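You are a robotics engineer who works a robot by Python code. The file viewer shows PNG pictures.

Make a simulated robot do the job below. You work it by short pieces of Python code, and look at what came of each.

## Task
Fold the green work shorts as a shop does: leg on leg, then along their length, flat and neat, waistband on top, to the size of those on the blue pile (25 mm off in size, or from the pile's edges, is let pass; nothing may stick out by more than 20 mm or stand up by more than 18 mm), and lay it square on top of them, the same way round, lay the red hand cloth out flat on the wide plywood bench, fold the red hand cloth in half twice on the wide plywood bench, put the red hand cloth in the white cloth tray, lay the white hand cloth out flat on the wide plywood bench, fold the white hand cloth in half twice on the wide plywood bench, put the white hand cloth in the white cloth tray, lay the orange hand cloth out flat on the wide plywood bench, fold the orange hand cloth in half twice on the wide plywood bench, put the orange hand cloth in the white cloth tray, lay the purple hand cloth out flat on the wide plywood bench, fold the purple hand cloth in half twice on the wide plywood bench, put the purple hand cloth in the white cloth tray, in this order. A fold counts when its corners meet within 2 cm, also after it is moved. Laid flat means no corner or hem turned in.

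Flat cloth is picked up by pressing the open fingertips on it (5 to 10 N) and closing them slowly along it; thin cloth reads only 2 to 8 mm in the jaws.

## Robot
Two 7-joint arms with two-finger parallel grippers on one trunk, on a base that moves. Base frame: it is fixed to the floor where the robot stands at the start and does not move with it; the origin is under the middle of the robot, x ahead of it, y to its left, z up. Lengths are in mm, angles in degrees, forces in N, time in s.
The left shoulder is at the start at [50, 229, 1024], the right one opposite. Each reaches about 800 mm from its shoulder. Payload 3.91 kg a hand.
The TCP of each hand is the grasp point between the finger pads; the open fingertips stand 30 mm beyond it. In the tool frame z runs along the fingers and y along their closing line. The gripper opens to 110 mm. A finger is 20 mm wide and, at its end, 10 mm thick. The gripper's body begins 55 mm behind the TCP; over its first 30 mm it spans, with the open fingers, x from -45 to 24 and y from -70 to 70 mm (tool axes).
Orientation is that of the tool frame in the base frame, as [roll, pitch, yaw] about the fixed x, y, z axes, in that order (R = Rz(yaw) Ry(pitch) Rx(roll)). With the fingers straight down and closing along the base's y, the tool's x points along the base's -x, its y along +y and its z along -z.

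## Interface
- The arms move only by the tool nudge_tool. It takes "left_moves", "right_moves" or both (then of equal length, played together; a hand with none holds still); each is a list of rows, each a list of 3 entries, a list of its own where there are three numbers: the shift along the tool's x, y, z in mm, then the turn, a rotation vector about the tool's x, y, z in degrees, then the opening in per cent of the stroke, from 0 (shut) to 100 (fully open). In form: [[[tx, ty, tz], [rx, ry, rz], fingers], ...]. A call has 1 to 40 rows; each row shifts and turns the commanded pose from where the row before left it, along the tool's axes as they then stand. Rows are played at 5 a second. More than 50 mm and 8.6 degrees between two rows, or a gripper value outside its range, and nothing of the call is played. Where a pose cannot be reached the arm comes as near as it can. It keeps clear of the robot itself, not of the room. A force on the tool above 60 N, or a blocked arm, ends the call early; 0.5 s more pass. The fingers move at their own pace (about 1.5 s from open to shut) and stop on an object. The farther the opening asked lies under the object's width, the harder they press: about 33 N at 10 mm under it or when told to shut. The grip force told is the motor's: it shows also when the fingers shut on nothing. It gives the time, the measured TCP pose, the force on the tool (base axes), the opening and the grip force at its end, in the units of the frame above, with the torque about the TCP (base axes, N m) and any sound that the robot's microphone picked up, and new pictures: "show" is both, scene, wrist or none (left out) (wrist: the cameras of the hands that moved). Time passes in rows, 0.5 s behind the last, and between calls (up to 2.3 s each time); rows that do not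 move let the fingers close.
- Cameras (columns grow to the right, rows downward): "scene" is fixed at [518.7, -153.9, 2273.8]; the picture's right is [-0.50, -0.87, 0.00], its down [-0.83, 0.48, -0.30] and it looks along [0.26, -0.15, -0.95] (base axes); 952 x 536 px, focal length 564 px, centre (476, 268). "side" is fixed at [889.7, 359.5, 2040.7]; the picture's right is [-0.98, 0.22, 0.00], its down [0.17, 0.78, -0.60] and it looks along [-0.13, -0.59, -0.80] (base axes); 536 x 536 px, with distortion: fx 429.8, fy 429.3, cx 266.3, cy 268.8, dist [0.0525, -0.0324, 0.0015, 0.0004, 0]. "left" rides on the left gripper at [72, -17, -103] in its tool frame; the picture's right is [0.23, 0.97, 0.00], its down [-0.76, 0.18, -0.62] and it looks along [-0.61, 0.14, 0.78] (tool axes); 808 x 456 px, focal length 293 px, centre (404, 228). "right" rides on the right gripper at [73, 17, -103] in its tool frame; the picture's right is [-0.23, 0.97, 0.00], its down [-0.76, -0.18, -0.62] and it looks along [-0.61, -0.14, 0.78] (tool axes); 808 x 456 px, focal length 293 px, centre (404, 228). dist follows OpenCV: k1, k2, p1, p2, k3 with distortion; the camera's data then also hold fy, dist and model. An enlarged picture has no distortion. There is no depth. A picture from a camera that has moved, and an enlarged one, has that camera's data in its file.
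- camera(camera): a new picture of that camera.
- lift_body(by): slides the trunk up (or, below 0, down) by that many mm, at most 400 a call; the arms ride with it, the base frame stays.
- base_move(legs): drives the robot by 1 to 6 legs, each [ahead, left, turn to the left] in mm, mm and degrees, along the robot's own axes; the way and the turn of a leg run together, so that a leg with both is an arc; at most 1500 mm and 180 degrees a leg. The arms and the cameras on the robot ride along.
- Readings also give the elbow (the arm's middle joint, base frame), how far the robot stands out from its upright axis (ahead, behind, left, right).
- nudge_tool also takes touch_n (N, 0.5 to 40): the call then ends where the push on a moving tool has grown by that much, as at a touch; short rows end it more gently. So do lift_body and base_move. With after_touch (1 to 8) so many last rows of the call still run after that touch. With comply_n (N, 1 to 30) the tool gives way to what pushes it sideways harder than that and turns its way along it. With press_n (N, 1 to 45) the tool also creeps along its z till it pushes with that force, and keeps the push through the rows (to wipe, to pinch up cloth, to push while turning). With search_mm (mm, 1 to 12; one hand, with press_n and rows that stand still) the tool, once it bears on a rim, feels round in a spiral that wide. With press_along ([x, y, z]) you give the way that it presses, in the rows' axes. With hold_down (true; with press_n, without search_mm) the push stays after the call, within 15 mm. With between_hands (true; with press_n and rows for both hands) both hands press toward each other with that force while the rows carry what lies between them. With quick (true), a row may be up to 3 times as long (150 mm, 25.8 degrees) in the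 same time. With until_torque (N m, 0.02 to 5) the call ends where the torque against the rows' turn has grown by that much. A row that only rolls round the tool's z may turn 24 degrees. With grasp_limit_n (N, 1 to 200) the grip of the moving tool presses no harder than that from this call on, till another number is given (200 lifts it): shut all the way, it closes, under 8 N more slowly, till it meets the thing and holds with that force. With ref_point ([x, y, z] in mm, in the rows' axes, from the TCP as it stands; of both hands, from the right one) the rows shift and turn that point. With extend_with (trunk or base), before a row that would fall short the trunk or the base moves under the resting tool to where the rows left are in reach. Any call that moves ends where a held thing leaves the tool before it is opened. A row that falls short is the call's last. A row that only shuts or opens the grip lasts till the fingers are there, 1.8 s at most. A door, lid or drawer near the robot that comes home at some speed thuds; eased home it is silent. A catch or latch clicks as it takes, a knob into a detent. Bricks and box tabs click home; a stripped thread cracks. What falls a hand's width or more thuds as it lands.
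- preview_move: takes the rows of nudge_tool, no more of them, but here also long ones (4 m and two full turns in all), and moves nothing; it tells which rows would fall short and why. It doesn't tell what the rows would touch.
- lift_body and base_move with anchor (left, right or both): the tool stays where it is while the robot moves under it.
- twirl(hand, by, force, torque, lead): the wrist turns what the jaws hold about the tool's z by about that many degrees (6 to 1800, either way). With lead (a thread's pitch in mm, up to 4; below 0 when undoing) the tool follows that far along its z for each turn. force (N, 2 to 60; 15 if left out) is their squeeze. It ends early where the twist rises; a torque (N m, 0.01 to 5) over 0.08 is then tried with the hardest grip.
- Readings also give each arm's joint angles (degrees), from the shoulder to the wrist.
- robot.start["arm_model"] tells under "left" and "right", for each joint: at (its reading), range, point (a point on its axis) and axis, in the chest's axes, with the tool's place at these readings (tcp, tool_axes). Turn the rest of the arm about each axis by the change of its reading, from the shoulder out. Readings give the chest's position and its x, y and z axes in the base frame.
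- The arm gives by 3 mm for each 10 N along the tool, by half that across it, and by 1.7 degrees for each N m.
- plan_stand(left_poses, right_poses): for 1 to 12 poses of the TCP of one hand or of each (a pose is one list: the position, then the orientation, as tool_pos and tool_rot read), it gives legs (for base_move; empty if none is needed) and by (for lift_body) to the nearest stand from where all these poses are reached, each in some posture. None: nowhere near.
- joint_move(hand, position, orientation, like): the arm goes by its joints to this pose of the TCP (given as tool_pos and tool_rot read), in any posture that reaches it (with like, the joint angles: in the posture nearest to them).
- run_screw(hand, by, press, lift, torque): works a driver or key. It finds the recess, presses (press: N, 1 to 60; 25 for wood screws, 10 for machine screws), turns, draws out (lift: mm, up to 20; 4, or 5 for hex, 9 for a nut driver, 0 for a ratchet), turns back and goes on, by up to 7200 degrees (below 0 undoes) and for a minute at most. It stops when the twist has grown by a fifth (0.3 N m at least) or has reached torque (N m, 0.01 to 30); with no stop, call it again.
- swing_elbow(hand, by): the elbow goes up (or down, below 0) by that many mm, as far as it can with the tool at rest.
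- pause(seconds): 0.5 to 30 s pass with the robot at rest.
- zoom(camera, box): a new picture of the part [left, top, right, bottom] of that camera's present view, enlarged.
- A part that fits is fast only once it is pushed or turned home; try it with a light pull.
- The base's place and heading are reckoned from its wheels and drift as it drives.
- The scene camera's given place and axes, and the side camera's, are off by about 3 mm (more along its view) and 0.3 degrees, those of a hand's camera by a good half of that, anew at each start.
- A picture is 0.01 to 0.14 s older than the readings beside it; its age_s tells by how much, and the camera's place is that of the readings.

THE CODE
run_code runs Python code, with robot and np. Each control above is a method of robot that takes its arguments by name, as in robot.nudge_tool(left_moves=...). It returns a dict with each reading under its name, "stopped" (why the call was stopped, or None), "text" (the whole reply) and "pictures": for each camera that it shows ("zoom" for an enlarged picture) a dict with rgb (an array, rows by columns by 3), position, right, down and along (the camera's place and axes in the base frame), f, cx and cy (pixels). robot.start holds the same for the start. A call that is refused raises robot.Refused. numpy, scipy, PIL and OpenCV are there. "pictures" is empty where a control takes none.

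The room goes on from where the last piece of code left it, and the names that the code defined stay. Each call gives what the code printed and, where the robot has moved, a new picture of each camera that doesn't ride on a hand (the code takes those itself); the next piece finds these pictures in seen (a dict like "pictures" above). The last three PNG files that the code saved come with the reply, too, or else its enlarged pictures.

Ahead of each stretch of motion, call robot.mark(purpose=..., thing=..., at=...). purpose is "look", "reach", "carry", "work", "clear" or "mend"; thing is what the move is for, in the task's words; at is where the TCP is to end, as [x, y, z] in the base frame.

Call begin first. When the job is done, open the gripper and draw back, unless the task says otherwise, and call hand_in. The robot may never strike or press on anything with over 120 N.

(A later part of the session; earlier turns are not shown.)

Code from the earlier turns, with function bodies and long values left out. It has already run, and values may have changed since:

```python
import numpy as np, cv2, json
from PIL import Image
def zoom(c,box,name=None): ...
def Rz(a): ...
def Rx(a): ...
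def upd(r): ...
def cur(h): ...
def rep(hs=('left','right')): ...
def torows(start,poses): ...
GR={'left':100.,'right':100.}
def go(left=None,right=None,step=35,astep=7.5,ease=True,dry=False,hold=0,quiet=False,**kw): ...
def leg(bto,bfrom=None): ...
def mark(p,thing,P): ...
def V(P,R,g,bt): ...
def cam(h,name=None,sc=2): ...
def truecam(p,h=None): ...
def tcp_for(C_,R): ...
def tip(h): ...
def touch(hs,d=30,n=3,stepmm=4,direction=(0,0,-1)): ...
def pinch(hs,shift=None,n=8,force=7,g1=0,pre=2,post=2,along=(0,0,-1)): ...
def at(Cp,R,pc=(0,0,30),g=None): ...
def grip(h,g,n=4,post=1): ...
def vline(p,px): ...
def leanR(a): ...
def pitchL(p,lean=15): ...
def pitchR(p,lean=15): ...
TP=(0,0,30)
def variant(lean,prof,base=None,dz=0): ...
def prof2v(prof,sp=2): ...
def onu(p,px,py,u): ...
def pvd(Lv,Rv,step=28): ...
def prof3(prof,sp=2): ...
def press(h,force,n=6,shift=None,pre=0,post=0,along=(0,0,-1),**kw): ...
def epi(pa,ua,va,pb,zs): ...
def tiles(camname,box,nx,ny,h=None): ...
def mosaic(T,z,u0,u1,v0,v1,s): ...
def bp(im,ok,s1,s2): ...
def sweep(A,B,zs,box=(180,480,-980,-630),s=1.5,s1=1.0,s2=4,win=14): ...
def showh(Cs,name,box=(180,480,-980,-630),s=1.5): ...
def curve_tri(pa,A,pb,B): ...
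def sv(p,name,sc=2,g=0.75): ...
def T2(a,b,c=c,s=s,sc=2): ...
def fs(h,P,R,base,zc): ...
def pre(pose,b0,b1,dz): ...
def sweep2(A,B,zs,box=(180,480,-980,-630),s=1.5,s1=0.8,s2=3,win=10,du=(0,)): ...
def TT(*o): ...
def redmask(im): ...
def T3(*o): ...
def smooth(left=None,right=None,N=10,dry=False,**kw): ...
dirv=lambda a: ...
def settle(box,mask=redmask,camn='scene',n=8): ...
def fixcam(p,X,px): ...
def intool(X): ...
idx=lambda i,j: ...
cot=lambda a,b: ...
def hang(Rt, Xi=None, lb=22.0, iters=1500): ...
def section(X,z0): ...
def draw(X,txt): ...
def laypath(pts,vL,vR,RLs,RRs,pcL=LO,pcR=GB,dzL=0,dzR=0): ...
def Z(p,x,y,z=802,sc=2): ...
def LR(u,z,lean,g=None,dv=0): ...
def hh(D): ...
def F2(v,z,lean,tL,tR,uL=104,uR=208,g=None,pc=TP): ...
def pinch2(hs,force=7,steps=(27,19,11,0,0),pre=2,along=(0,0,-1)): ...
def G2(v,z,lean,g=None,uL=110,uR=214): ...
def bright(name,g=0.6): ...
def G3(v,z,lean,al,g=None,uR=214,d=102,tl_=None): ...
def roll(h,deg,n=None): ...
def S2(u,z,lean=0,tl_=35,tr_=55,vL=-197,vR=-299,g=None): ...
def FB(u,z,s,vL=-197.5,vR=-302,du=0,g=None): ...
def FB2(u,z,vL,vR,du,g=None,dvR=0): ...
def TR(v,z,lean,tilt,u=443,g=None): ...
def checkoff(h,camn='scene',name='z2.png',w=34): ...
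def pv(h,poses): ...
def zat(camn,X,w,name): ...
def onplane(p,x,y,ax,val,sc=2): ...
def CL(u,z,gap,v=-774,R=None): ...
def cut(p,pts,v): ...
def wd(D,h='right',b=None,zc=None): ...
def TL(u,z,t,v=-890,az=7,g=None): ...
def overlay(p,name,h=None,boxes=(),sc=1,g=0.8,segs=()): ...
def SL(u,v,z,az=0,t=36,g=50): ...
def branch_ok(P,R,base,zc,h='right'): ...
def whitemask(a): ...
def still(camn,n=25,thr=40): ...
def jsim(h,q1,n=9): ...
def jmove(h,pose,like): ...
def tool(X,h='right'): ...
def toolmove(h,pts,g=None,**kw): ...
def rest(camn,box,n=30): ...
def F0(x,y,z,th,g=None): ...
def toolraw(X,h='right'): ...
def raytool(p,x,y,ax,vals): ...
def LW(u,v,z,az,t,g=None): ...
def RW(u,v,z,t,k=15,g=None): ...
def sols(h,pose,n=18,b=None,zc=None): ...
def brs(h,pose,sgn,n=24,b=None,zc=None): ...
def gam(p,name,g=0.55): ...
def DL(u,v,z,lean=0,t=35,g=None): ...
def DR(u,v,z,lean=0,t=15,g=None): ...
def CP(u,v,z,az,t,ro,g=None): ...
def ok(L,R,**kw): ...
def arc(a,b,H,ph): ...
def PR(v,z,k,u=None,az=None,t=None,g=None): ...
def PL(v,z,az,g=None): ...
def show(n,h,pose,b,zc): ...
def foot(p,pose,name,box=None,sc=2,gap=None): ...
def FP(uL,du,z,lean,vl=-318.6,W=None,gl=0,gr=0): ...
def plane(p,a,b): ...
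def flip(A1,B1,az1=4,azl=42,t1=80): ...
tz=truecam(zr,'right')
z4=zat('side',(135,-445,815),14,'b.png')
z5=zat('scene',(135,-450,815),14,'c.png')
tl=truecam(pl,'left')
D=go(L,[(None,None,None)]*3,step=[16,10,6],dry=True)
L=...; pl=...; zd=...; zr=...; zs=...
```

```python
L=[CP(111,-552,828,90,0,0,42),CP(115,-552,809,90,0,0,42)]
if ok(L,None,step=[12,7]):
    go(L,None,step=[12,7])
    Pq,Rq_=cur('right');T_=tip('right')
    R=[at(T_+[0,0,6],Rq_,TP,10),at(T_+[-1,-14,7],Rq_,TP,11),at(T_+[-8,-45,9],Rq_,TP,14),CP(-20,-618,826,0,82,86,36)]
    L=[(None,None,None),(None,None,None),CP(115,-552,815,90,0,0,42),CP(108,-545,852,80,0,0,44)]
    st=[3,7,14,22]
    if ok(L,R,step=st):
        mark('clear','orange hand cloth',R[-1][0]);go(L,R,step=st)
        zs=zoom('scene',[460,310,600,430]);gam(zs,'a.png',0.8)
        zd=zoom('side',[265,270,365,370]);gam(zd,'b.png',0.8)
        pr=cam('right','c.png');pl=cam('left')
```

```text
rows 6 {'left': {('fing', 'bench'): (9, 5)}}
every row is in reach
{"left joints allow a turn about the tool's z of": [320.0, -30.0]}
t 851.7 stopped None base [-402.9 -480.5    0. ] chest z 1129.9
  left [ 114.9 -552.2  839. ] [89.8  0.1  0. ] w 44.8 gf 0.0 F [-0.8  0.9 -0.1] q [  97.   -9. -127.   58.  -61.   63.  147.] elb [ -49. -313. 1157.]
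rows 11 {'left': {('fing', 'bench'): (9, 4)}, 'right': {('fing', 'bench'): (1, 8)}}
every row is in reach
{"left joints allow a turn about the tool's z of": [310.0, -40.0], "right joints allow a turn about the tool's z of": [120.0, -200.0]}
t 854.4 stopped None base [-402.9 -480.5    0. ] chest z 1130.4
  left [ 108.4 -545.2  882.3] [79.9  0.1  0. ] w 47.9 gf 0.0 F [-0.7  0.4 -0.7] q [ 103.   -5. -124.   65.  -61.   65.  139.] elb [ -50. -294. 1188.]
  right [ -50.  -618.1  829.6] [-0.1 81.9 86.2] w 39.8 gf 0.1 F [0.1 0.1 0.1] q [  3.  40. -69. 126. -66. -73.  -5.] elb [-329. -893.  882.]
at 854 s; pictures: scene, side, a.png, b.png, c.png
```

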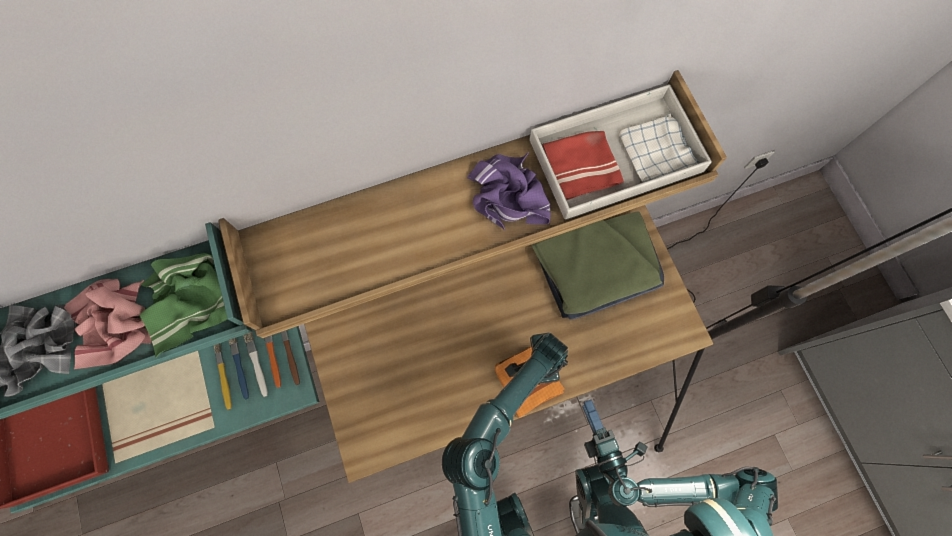

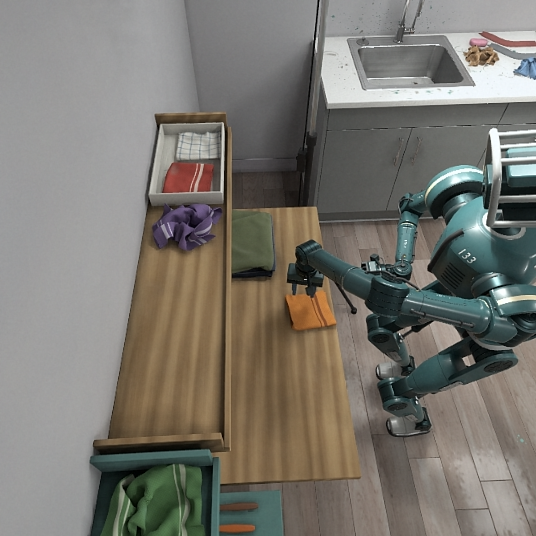

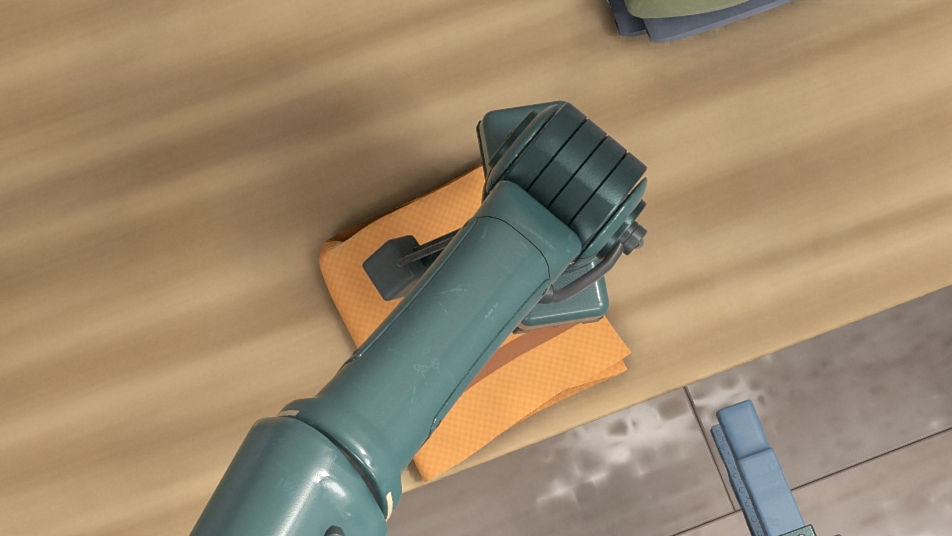

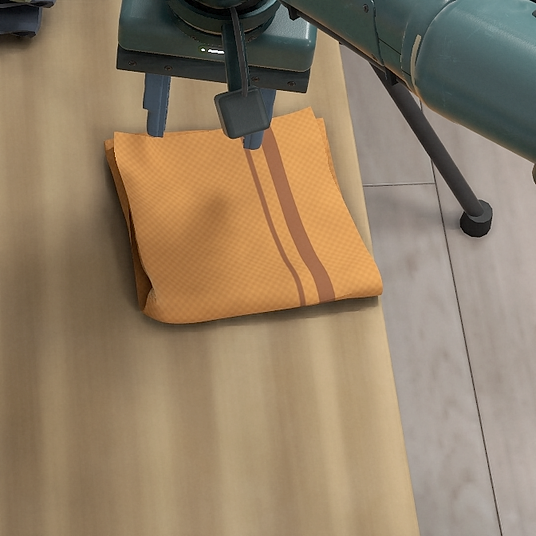

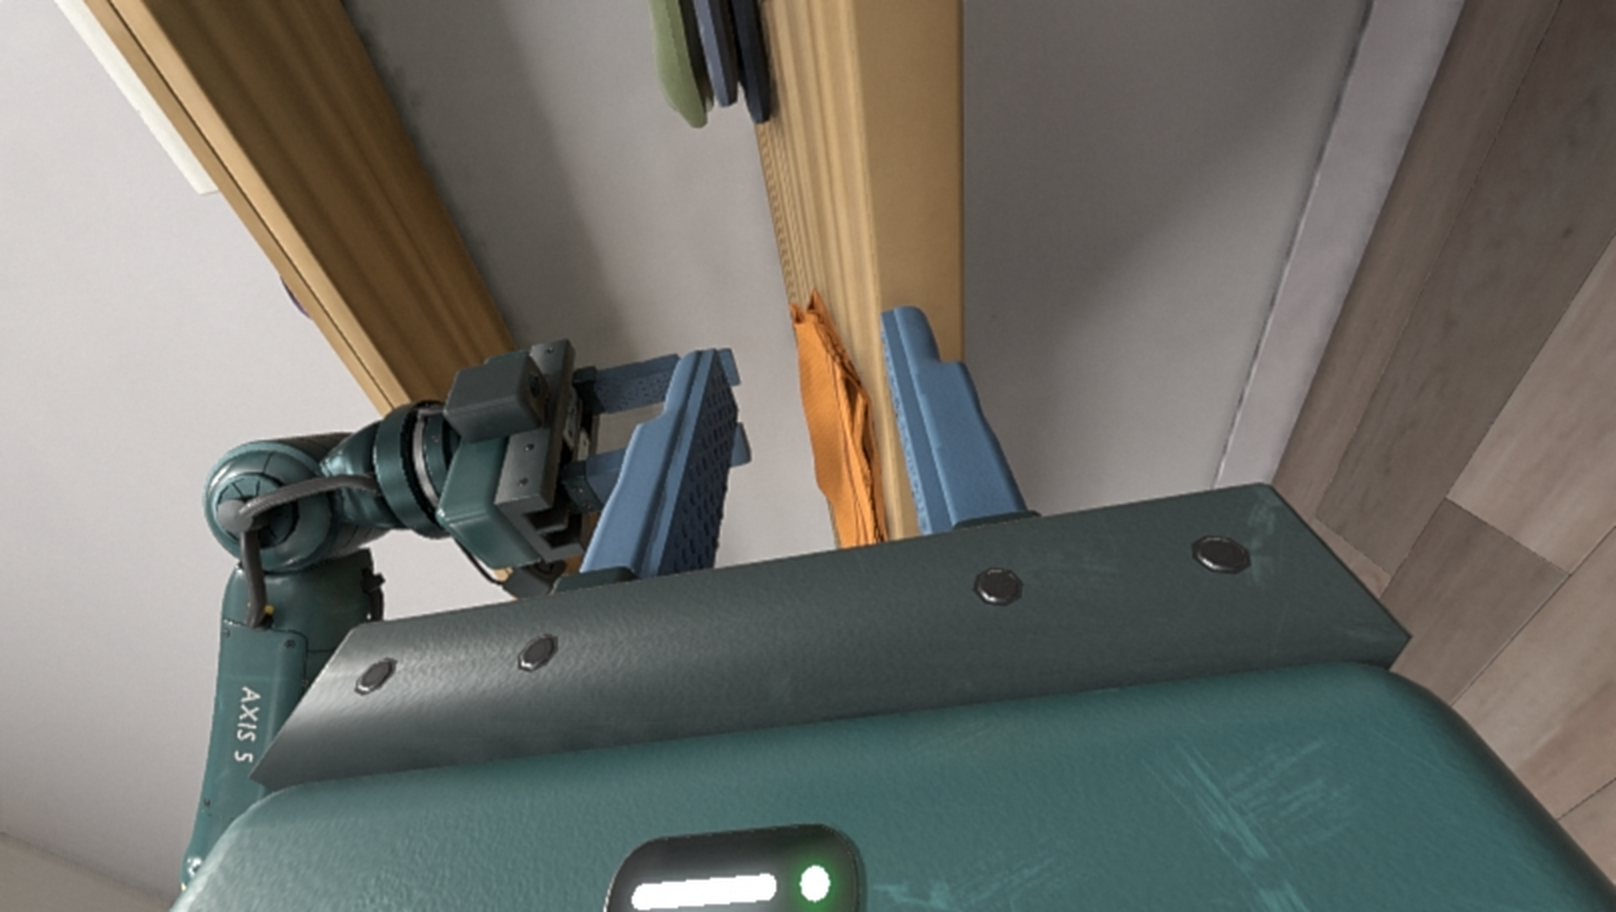

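```python
zr=zoom('right',[370,130,490,280]);gam(zr,'a.png',0.8);tz=truecam(zr,'right')
z3=zat('scene',(25,-580,810),14,'b.png');z5=zat('side',(25,-580,810),10,'c.png')
```

```text
at 854 s; pictures: a.png, b.png, c.png
```

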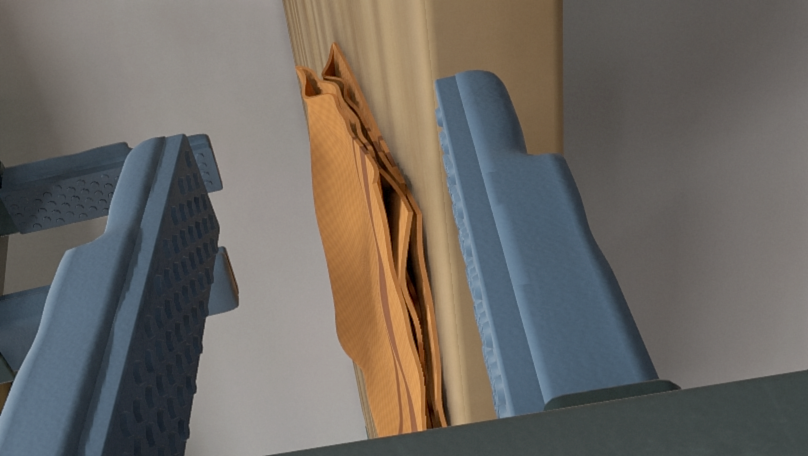

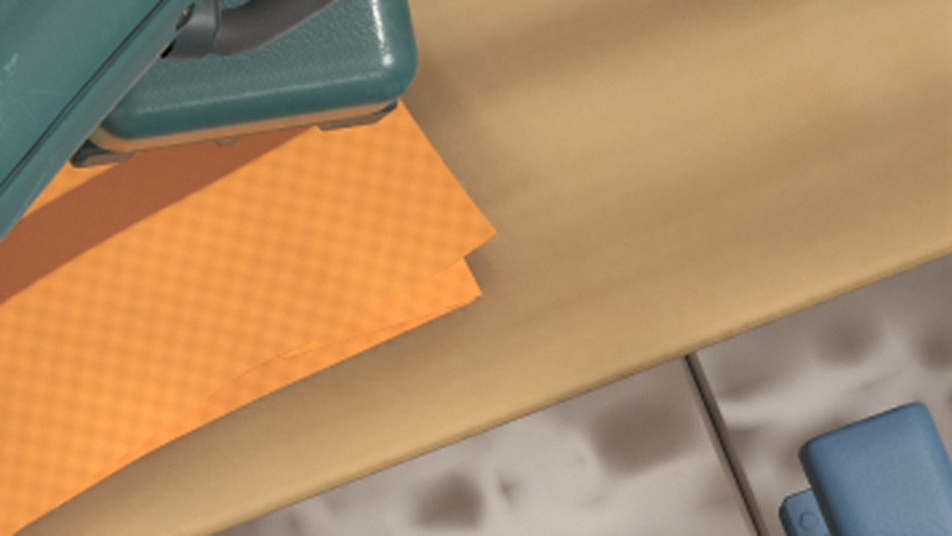

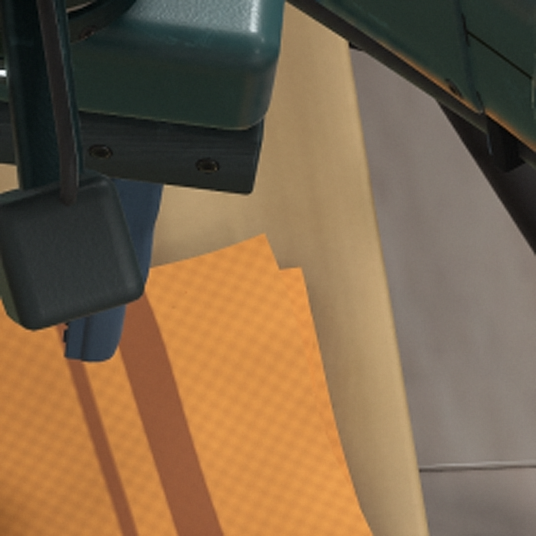

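```python
a=T3((z3,497,232,1),(tz,377,170,1))[0];b=T3((z3,482,294,1),(tz,411,208,1))[0];c=T3((z3,478,299,1),(tz,421,210,1))[0]
d=onplane(tz,405,183,0,33,1)
print(a,b,c,d)
import itertools
print([round(float(np.linalg.norm(x-y)),1) for x,y in itertools.combinations([a,b,c,d],2)])
m1=T3((zd,114,132,1),(tz,297,65,1));m2=T3((zd,105,140,1),(tz,334,43,1));print(m1,m2,np.linalg.norm(m1[0]-m2[0]))
print('hem',Z(zs,428,481,810,1),Z(zs,520,425,806,1),'far fold',Z(zs,323,250,815,1))
```

```text
[  28.6 -584.2  812.5] [  20.1 -578.4  807.1] [  19.6 -577.8  804.9] [  33.  -575.7  805.5]
[11.6, 13.4, 11.9, 2.3, 13.3, 13.6]
(array([ 152.7, -563.2,  823.2]), [3.1, 3.1]) (array([ 157.5, -566.8,  808.4]), [3.5, 3.5]) 15.96997182214175
hem [   2.6 -450.1  810. ] [  13.4 -510.7  806. ] far fold [ 143.1 -439.8  815. ]
at 854 s; pictures: none, as the robot has not moved
```

```python
L=[CP(90,-515,842,86,0,0,48),CP(84,-507,811,88,0,0,48)]
if ok(L,None,step=[22,12]):
    mark('reach','orange hand cloth',L[-1][0]);go(L,None,step=[22,12],quiet=True)
    P0,R0=cur('left');n=7;w=np.sin(np.pi*(np.arange(n)+.5)/n)**.6;s=np.cumsum(w)/w.sum()
    poses=[(P0,R0,48)]*3+[(P0+np.array([-38,0,0])*a,Rz(-8*a)@R0,48) for a in s]+[(P0+np.array([-38,0,0]),Rz(-8)@R0,48)]
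    mark('carry','orange hand cloth',poses[-1][0])
    upd(robot.nudge_tool(left_moves=torows((P0,R0),poses),press_n=3));rep(['left'])
    zs=zoom('scene',[470,330,610,450]);gam(zs,'a.png',0.8)
    pr=cam('right','b.png');pl=cam('left','c.png')
```

```text
rows 6 {'left': {('fing', 'bench'): (11, 5)}}
every row is in reach
{"left joints allow a turn about the tool's z of": [320.0, -30.0]}
t 858.6 stopped None base [-402.9 -480.5    0. ] chest z 1130.4
  left [  45.6 -506.9  834.2] [79.9  0.1  0. ] w 51.8 gf 0.0 F [0.2 0.4 2.4] q [ 105.    1. -130.   86.  -68.   53.  152.] elb [ -48. -259. 1198.]
at 859 s; pictures: scene, side, a.png, b.png, c.png
```

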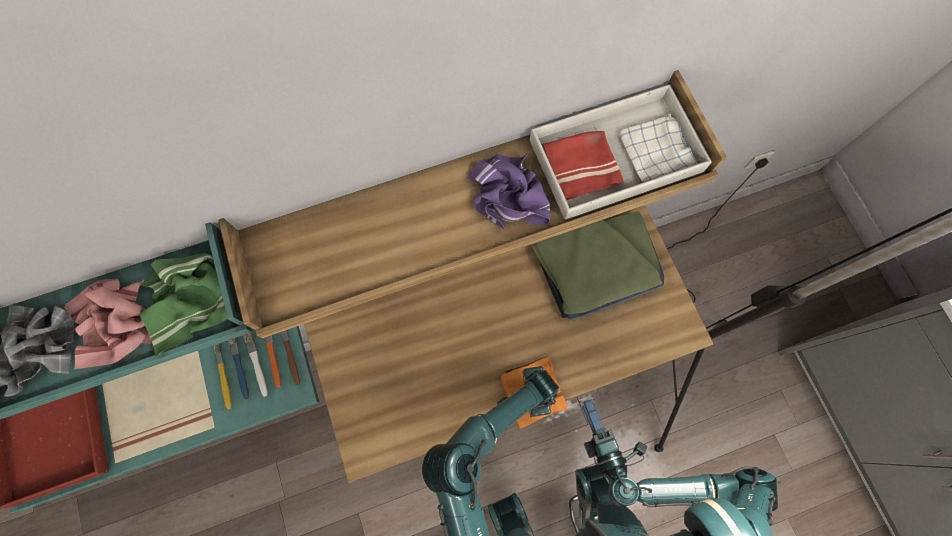

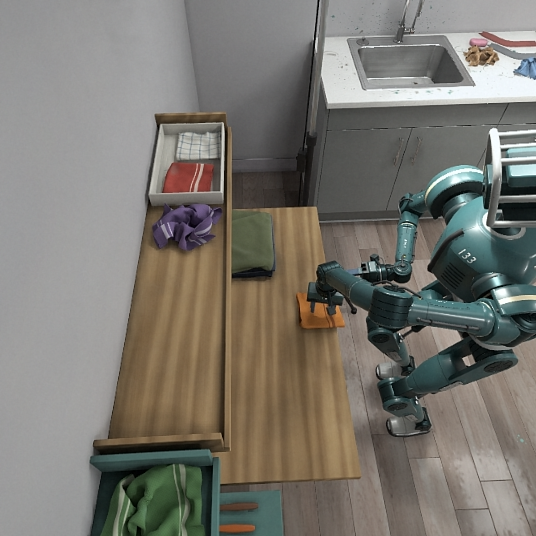

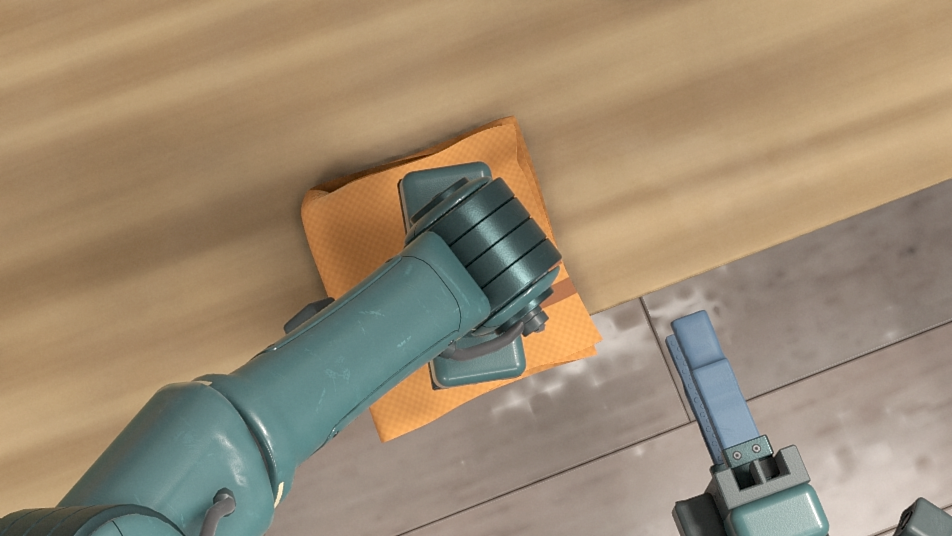

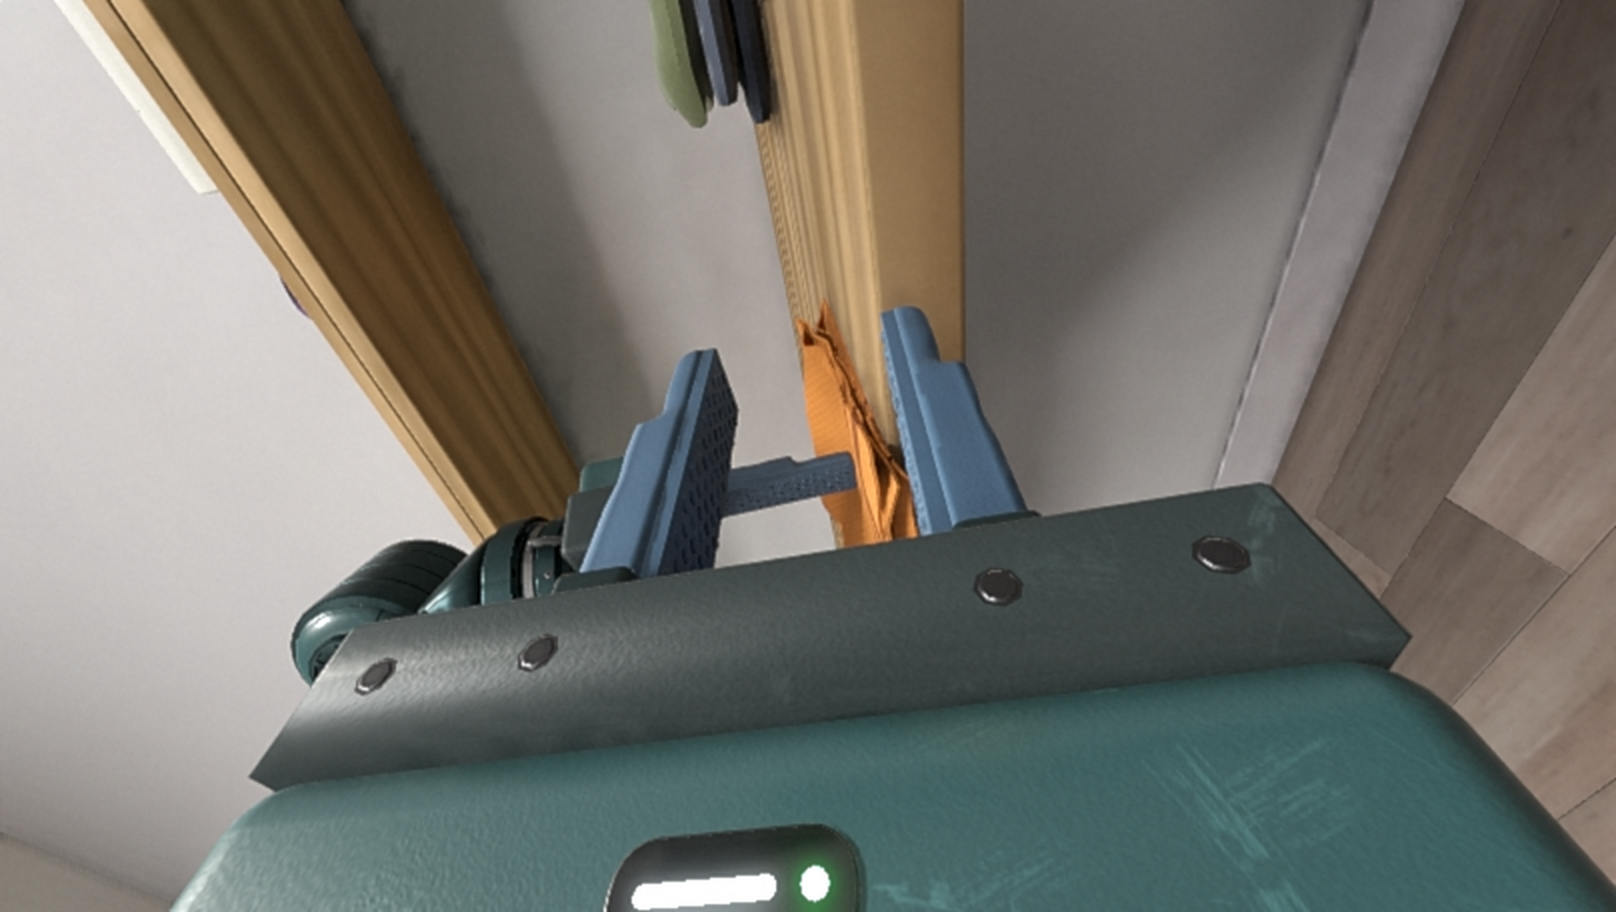

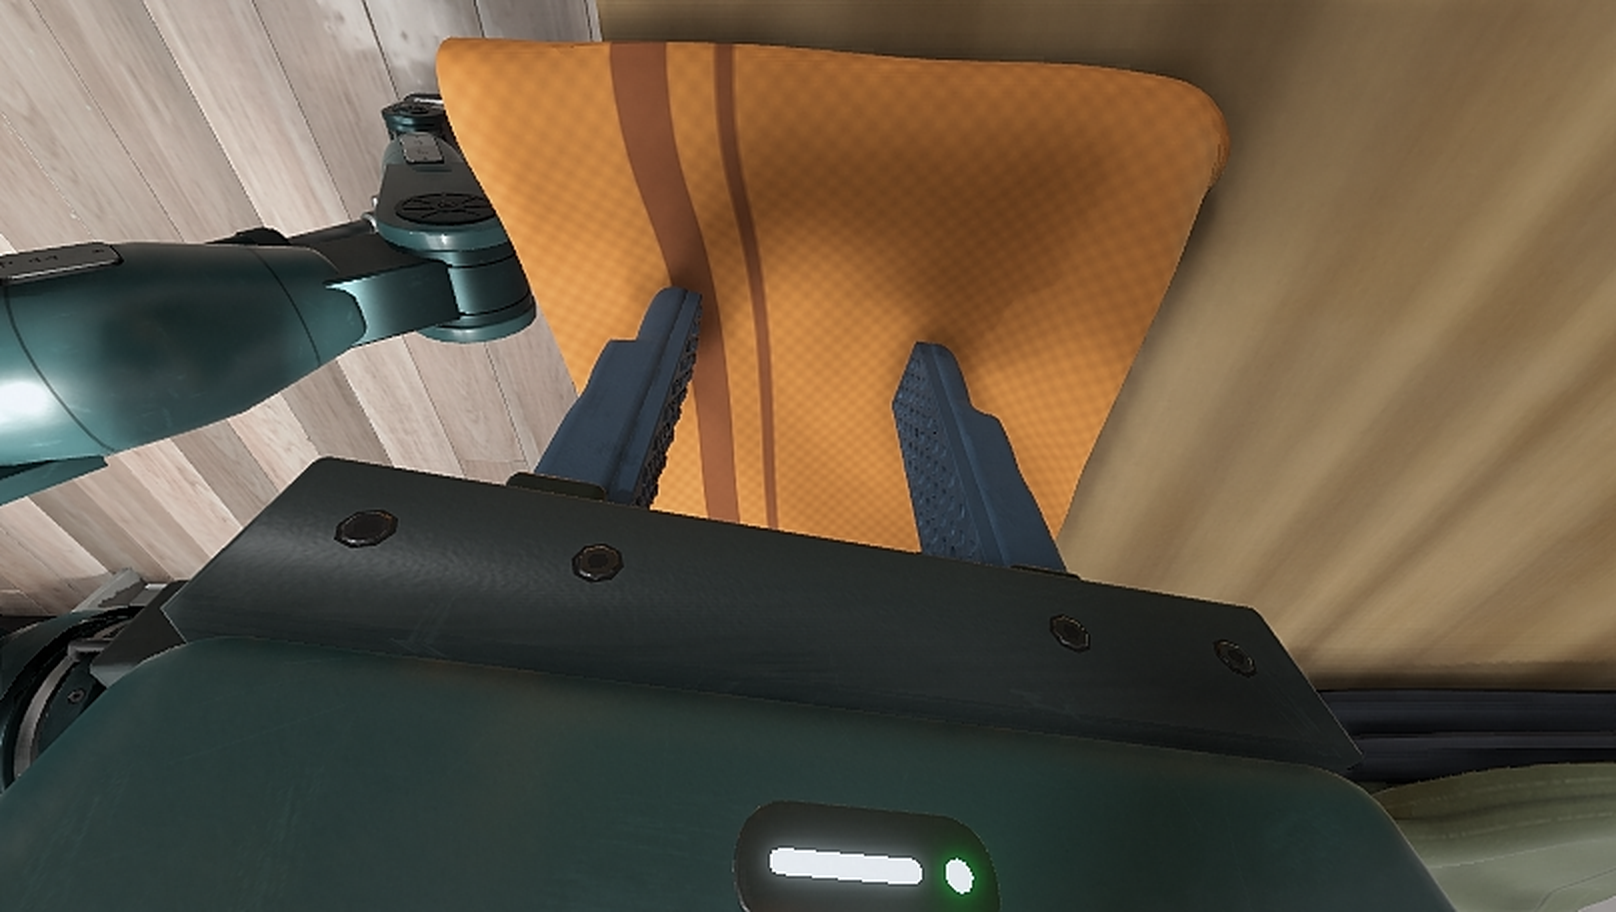

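```python
tr=truecam(pr,'right')
hl=Z(zs,384,442,805,1);hr=Z(zs,597,352,798,1);print(hl,hr,T3((zs,602,338,1),(tr,878,492,2)),T3((zs,597,352,1),(tr,912,487,2)))
vm=(hl[1]+hr[1])/2;print(vm)
L=[CP(47,-506,830,80,0,0,48),CP(70,-440,880,62,4,0,44),CP(105,-345,930,30,12,0,40),CP(120,-290,960,5,20,0,36)]
R=[CP(-17,-600,810,0,84,88,42),CP(-10,-565,803,0,85,90,42),CP(-7,-530,802,0,86,90,40),CP(-5,vm,802,0,86,90,36)]
st=[14,30,36,30]
D=go(L,R,step=st,astep=8,dry=True);print(hh(D))
```

```text
[ -22.9 -440.9  805. ] [ -18.6 -573.4  798. ] (array([ -16.6, -572.2,  813.2]), [5.9, 5.9]) (array([ -20.6, -570.6,  802.5]), [2.8, 2.8])
-507.15
rows 14 {'left': {('fing', 'bench'): (8, 0)}, 'right': {('fing', 'bench'): (6, 13)}}
every row is in reach
[68, 68, 73, 89, 114, 138, 162, 180, 195, 208, 219, 221, 223, 224]
at 859 s; pictures: scene, side
```

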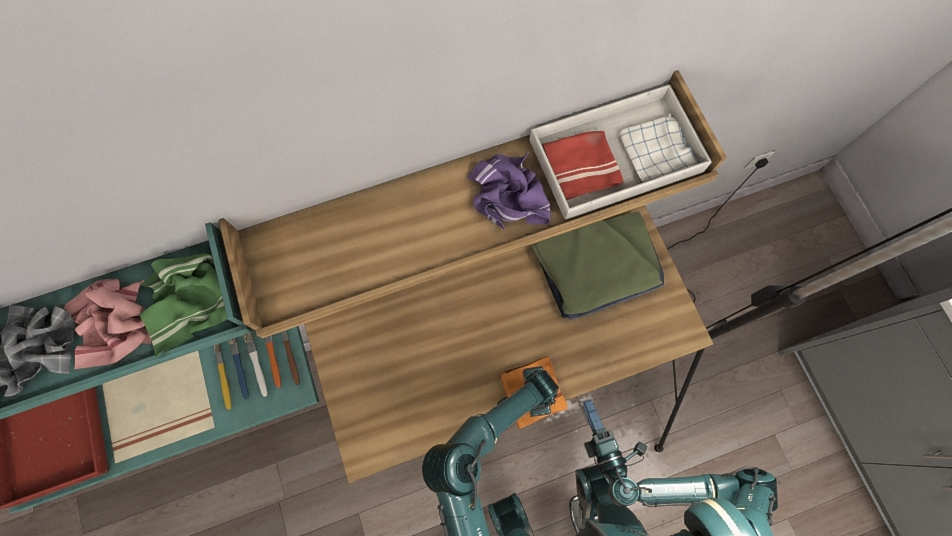

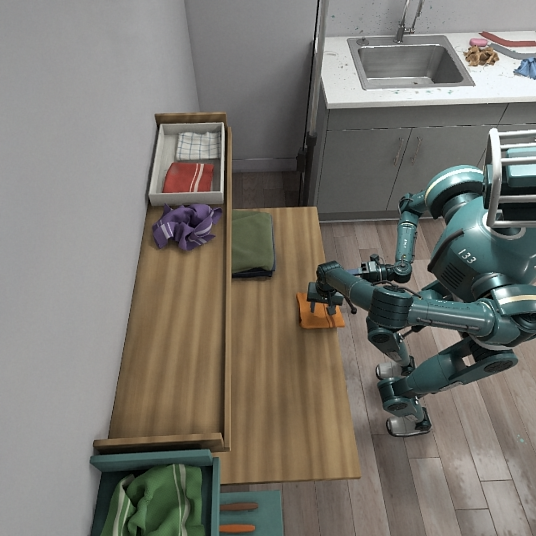

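```python
P0,R0=cur('left')
poses=[(P0+np.array([-7,0,0])*a,R0,48) for a in (0.35,0.75,1)]
upd(robot.nudge_tool(left_moves=torows((P0,R0),poses),press_n=3));rep(['left'])
L=[CP(40,-506,832,80,0,0,48),CP(66,-440,880,62,4,0,44),CP(105,-345,930,30,12,0,40),CP(120,-290,960,5,20,0,36)]
R=[CP(-18,-602,808,0,84,88,44),CP(-11,-565,801,0,85,90,44),CP(-7,-530,801,0,86,90,42),CP(-4.5,vm+1,802,0,86,90,36)]
if ok(L,R,step=st,astep=8):
    mark('reach','orange hand cloth',R[-1][0]);go(L,R,step=st,astep=8)
    zs=zoom('scene',[470,330,610,450]);gam(zs,'a.png',0.8)
    pr=cam('right','b.png');zd=zoom('side',[275,270,375,370]);gam(zd,'c.png',0.8)
```

```text
t 859.5 stopped None base [-402.9 -480.5    0. ] chest z 1130.5
  left [  39.2 -507.1  833.9] [80.   0.1 -0. ] w 51.8 gf 0.0 F [0.8 0.5 4. ] q [ 105.    1. -130.   88.  -68.   52.  153.] elb [ -49. -259. 1201.]
rows 14 {'left': {('fing', 'bench'): (8, 0)}, 'right': {('fing', 'bench'): (6, 13)}}
every row is in reach
{"left joints allow a turn about the tool's z of": [230.0, -110.0], "right joints allow a turn about the tool's z of": [10.0, -200.0]}
t 863.0 stopped None base [-402.9 -480.5    0. ] chest z 1129.9
  left [ 109.7 -291.3  986.6] [ 5.2 20.   0.3] w 39.8 gf 0.0 F [-1.1  0.6 -0.9] q [ 123.   42. -126.  107.  -89.   63.   66.] elb [-142.  -55. 1250.]
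  right [ -34.5 -506.2  804.1] [ 0.1 85.7 90.1] w 40.7 gf 0.1 F [-0.5  0.1 -0.3] q [ 10.  18. -76. 106. -72. -77.  -2.] elb [-297. -788.  834.]
at 863 s; pictures: scene, side, a.png, b.png, c.png
```

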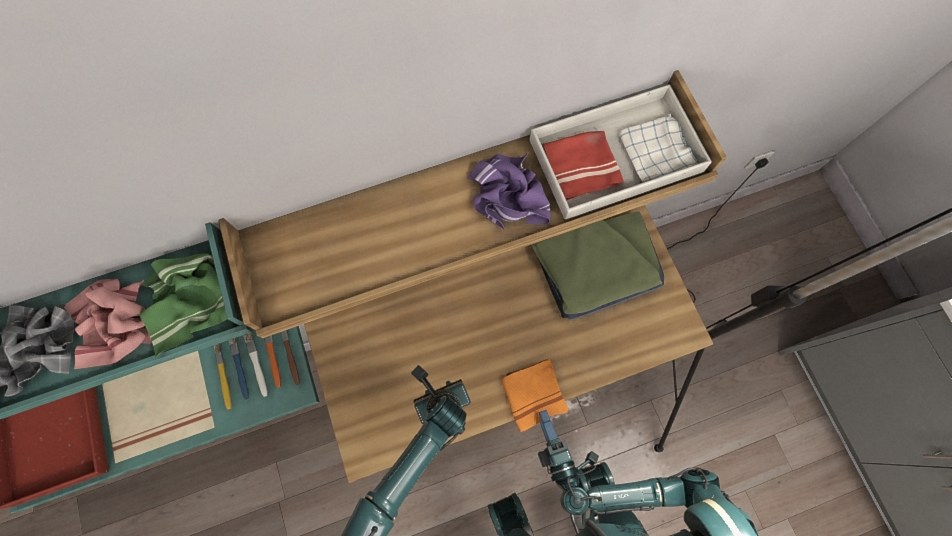

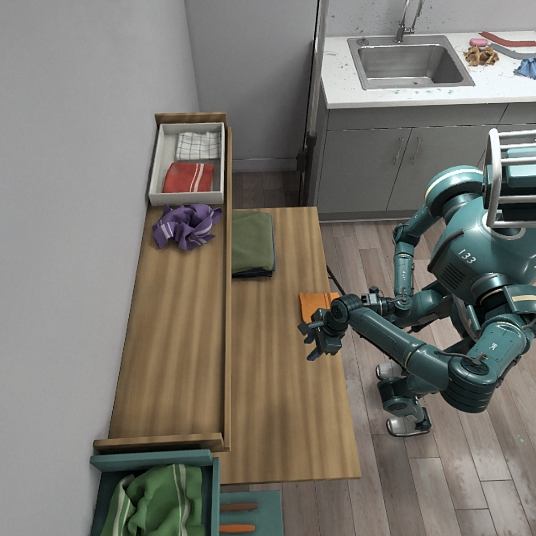

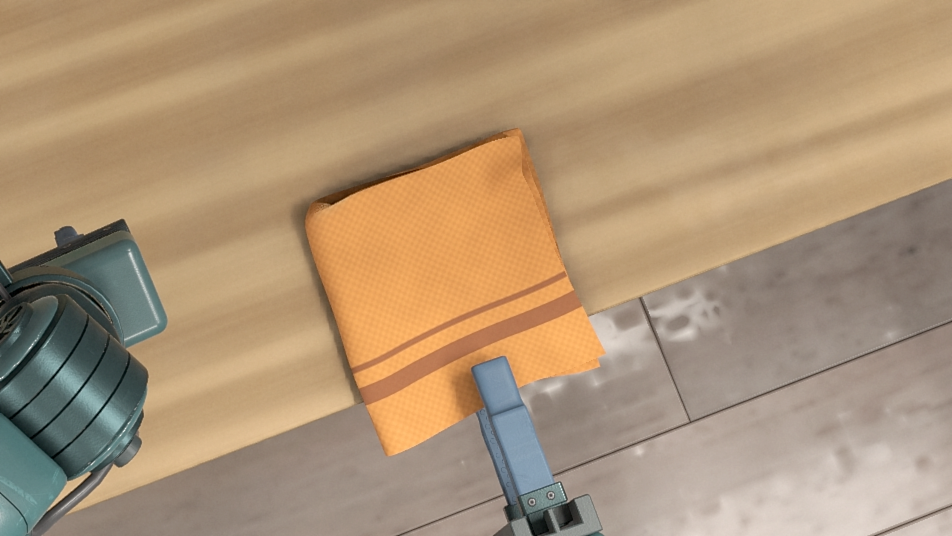

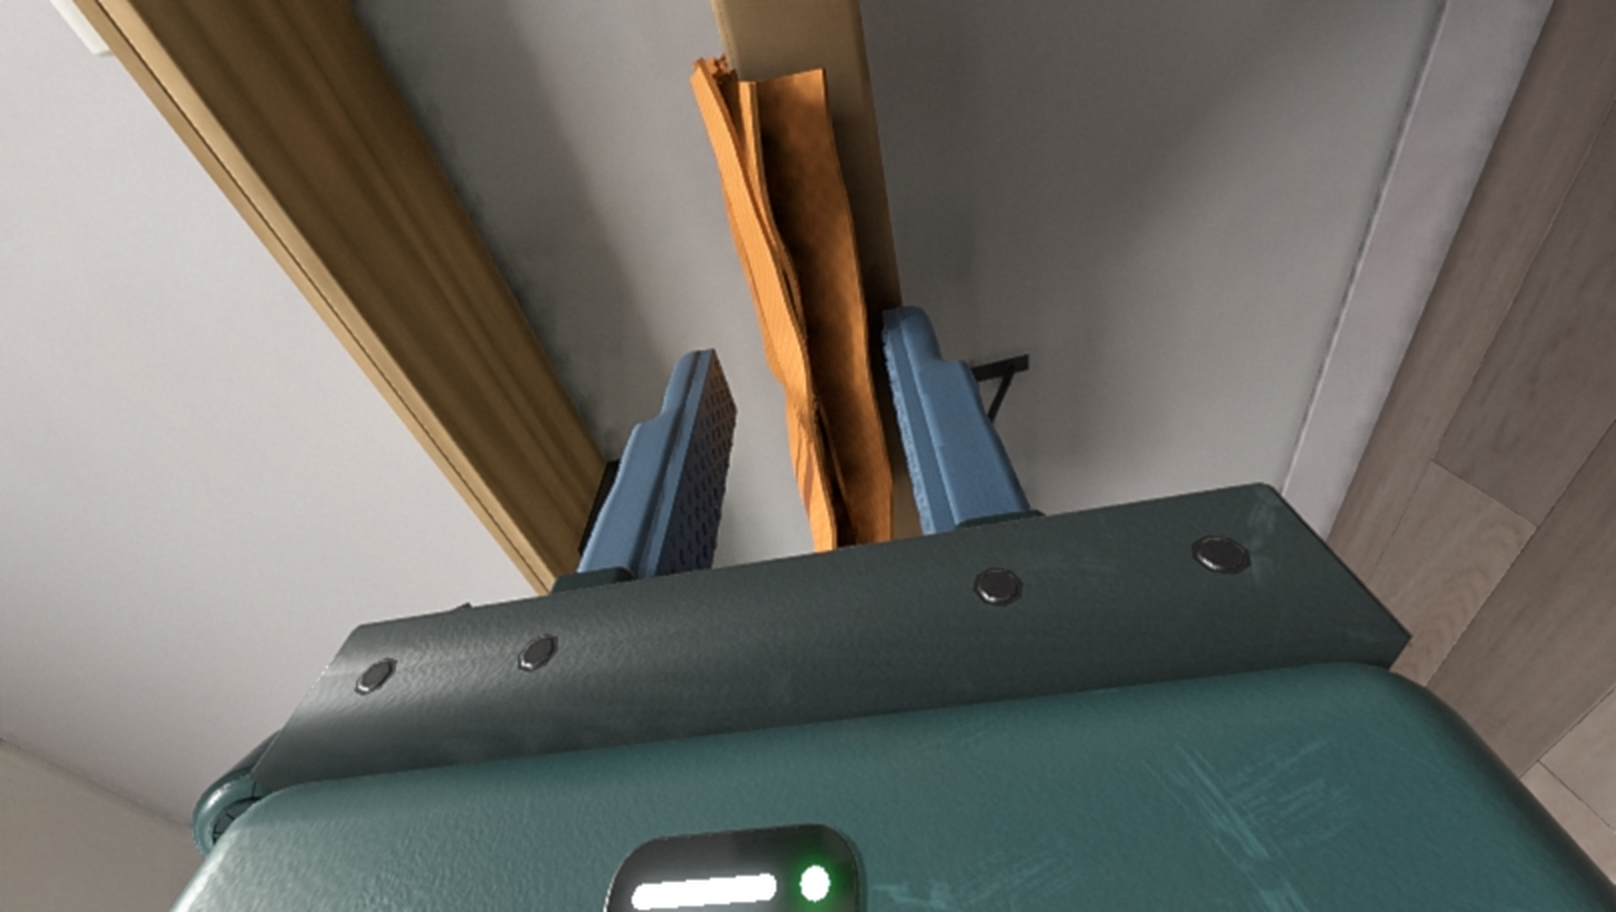

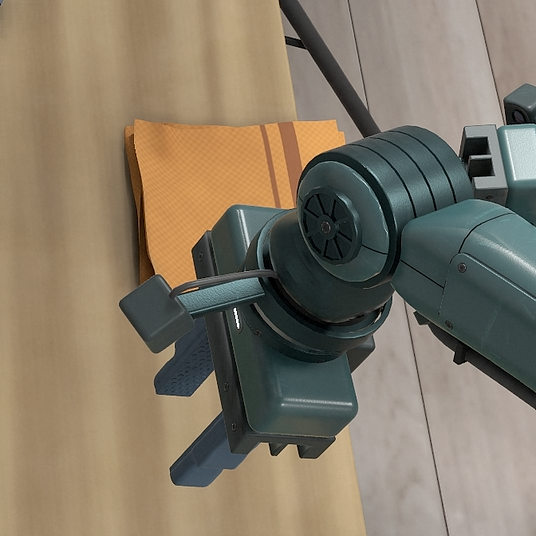

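```python
R=[CP(-4.5,vm+1,803,0,86,90,20),CP(-4,vm+1,804,0,86,90,0)]
go(None,R,step=0.5,ease=False,hold=2) if False else None
P0,R0=cur('right');up=(R0.T@np.array([0.1,0,0.5])).round(3).tolist();z0=[0,0,0]
upd(robot.nudge_tool(right_moves=[[up,z0,27],[up,z0,19],[up,z0,12],[z0,z0,0],[z0,z0,0]]));GR['right']=0;rep(['right'])
zr=zoom('right',[320,10,500,280]);gam(zr,'a.png',0.8)
zs=zoom('scene',[470,330,610,450]);gam(zs,'b.png',0.8)
zt=zoom('scene',[515,70,725,230]);gam(zt,'c.png',0.9)
```

```text
t 864.5 stopped None base [-402.9 -480.5    0. ] chest z 1129.9
  right [ -34.3 -506.4  805.9] [ 0.1 85.9 90.1] w 4.0 gf 32.7 F [ 0.1 -0.2  2.4] q [ 10.  18. -76. 107. -72. -77.  -2.] elb [-297. -788.  835.]
at 865 s; pictures: scene, side, a.png, b.png, c.png
```

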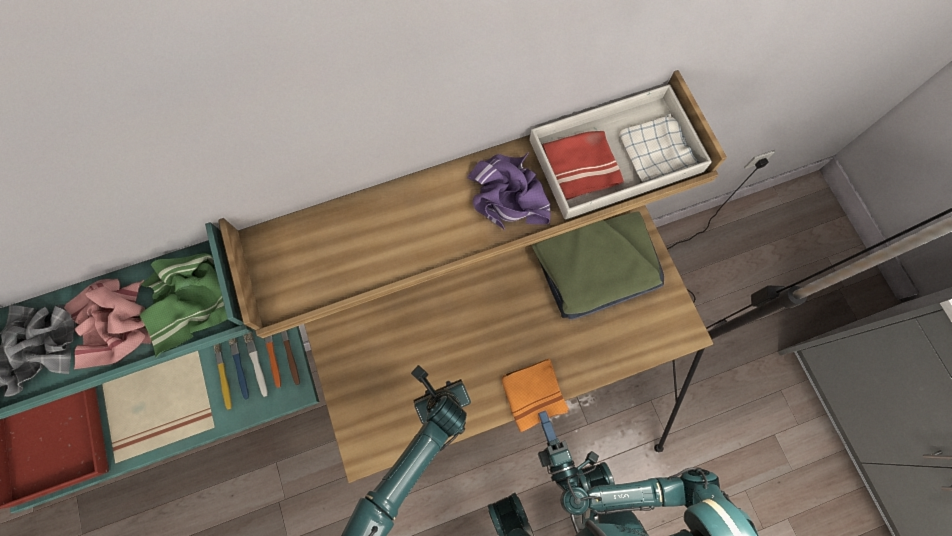

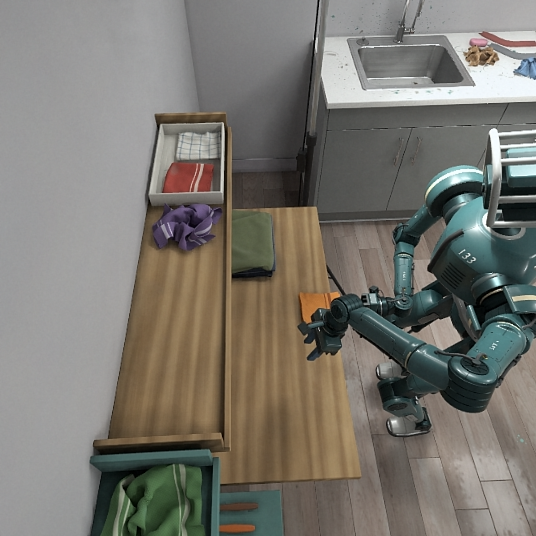

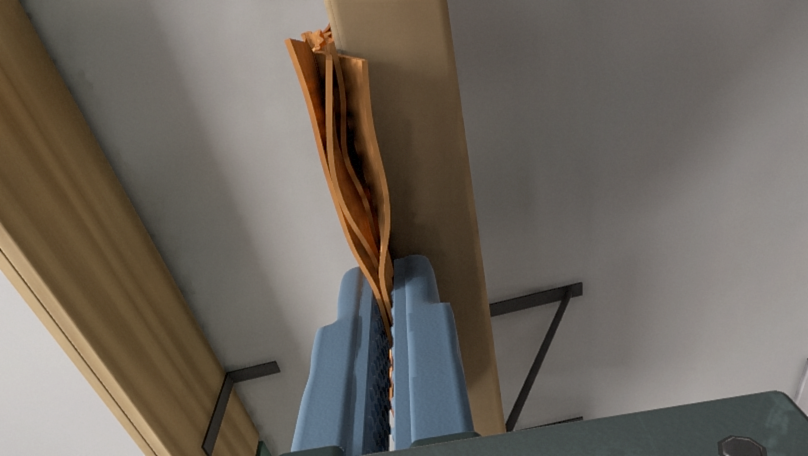

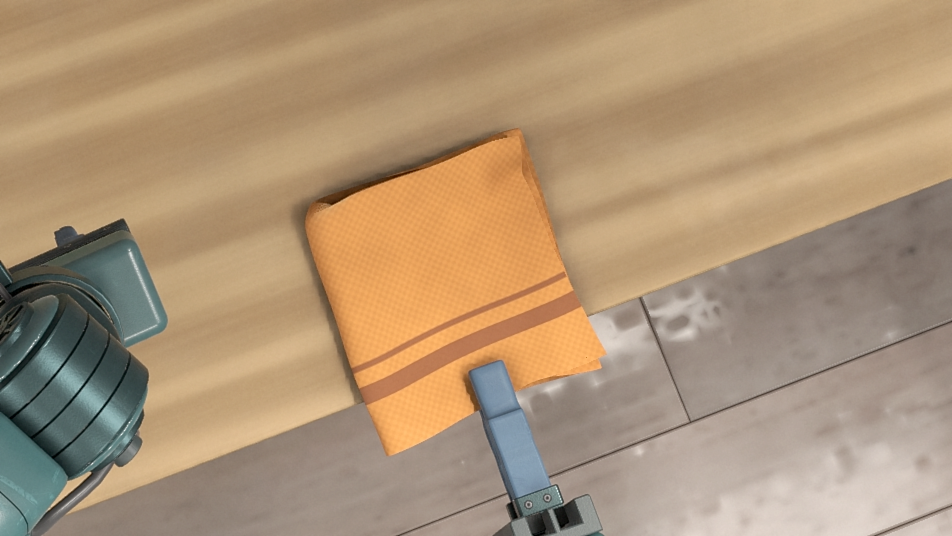

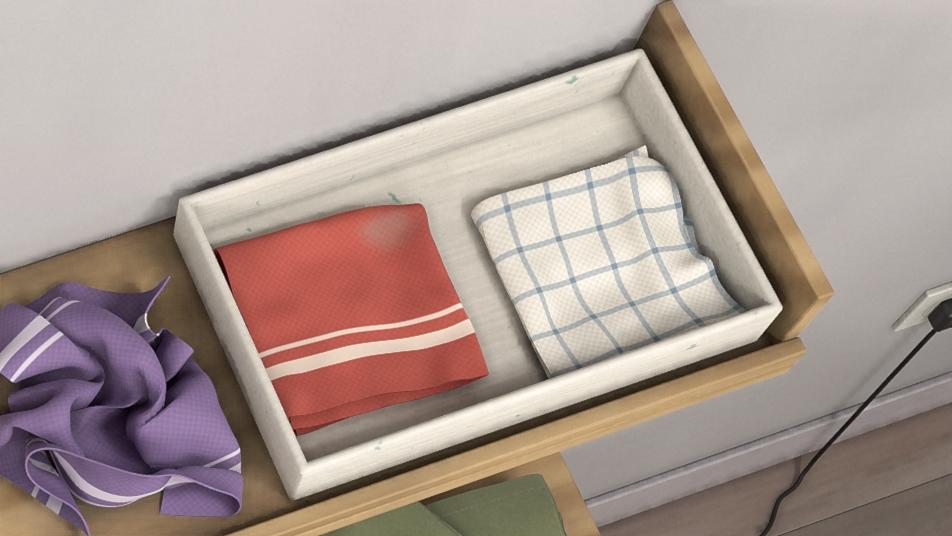

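```python
R=[CP(12,-508,850,1,84,90,0),CP(75,-520,925,3,80,90,0),CP(150,-580,1010,8,75,90,0),CP(178,-670,1100,9,69,90,0),CP(172,-722,1205,6,63,90,0)]
L=[CP(120,-290,975,2,22,0,35),CP(118,-292,1000,-4,26,0,33),CP(115,-300,1040,-12,30,0,31),CP(112,-320,1080,-22,34,0,29),CP(110,-345,1120,-30,36,0,28)]
st=[16,26,34,36,32]
D=go(L,R,step=st,dry=True);print(hh(D),wd(D),wd(D,'left'))
b3=np.array([-262,-495,0.])
for p in [(400,1362,64),(485,1335,66),(508,1302,66),(447,1277,58),(405,1224,42),(399,1204,37)]:
    print(p,brs('right',TL(*p,v=-741,az=0),-1,b=b3,zc=1279)[2:6])
```

```text
rows 20 {'left': {}, 'right': {('fing', 'bench'): (5, 0)}}
every row is in reach
[218, 210, 199, 186, 171, 155, 142, 135, 140, 144, 156, 173, 191, 209, 228, 242, 253, 262, 268, 269] [388, 377, 366, 354, 342, 333, 327, 321, 317, 315, 315, 315, 317, 321, 328, 335, 344, 356, 369, 374] [401, 399, 397, 395, 392, 388, 384, 381, 379, 377, 375, 374, 374, 374, 375, 377, 380, 384, 388, 390]
(400, 1362, 64) [(30, [72, 23, -21, 92, 24, -91, -69]), (45, [78, 32, -35, 92, 34, -86, -60]), (60, [87, 40, -50, 92, 43, -79, -51]), (75, [99, 46, -70, 92, 52, -71, -44])]
(485, 1335, 66) [(30, [75, 19, -25, 72, 21, -73, -73]), (45, [80, 26, -39, 72, 31, -69, -65]), (60, [87, 32, -55, 72, 40, -64, -57]), (75, [96, 36, -72, 72, 48, -58, -49])]
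(508, 1302, 66) [(30, [73, 18, -25, 67, 20, -67, -74]), (45, [78, 24, -40, 67, 29, -63, -65]), (60, [84, 30, -55, 67, 38, -59, -58]), (75, [93, 33, -72, 67, 46, -53, -50])]
(447, 1277, 58) [(30, [67, 21, -23, 82, 23, -83, -72]), (45, [72, 29, -37, 82, 33, -79, -63]), (60, [80, 36, -52, 82, 42, -73, -55]), (75, [91, 41, -71, 82, 50, -65, -47])]
(405, 1224, 42) [(30, [66, 21, -23, 83, 28, -98, -71]), (45, [71, 30, -36, 83, 40, -93, -63]), (60, [79, 37, -52, 83, 51, -86, -56]), (75, [90, 41, -71, 83, 61, -77, -50])]
(399, 1204, 37) [(30, [66, 21, -23, 81, 29, -101, -72]), (45, [71, 29, -37, 81, 41, -95, -64]), (60, [79, 36, -53, 81, 53, -88, -57]), (75, [90, 40, -71, 81, 63, -80, -51])]
at 865 s; pictures: scene, side
```

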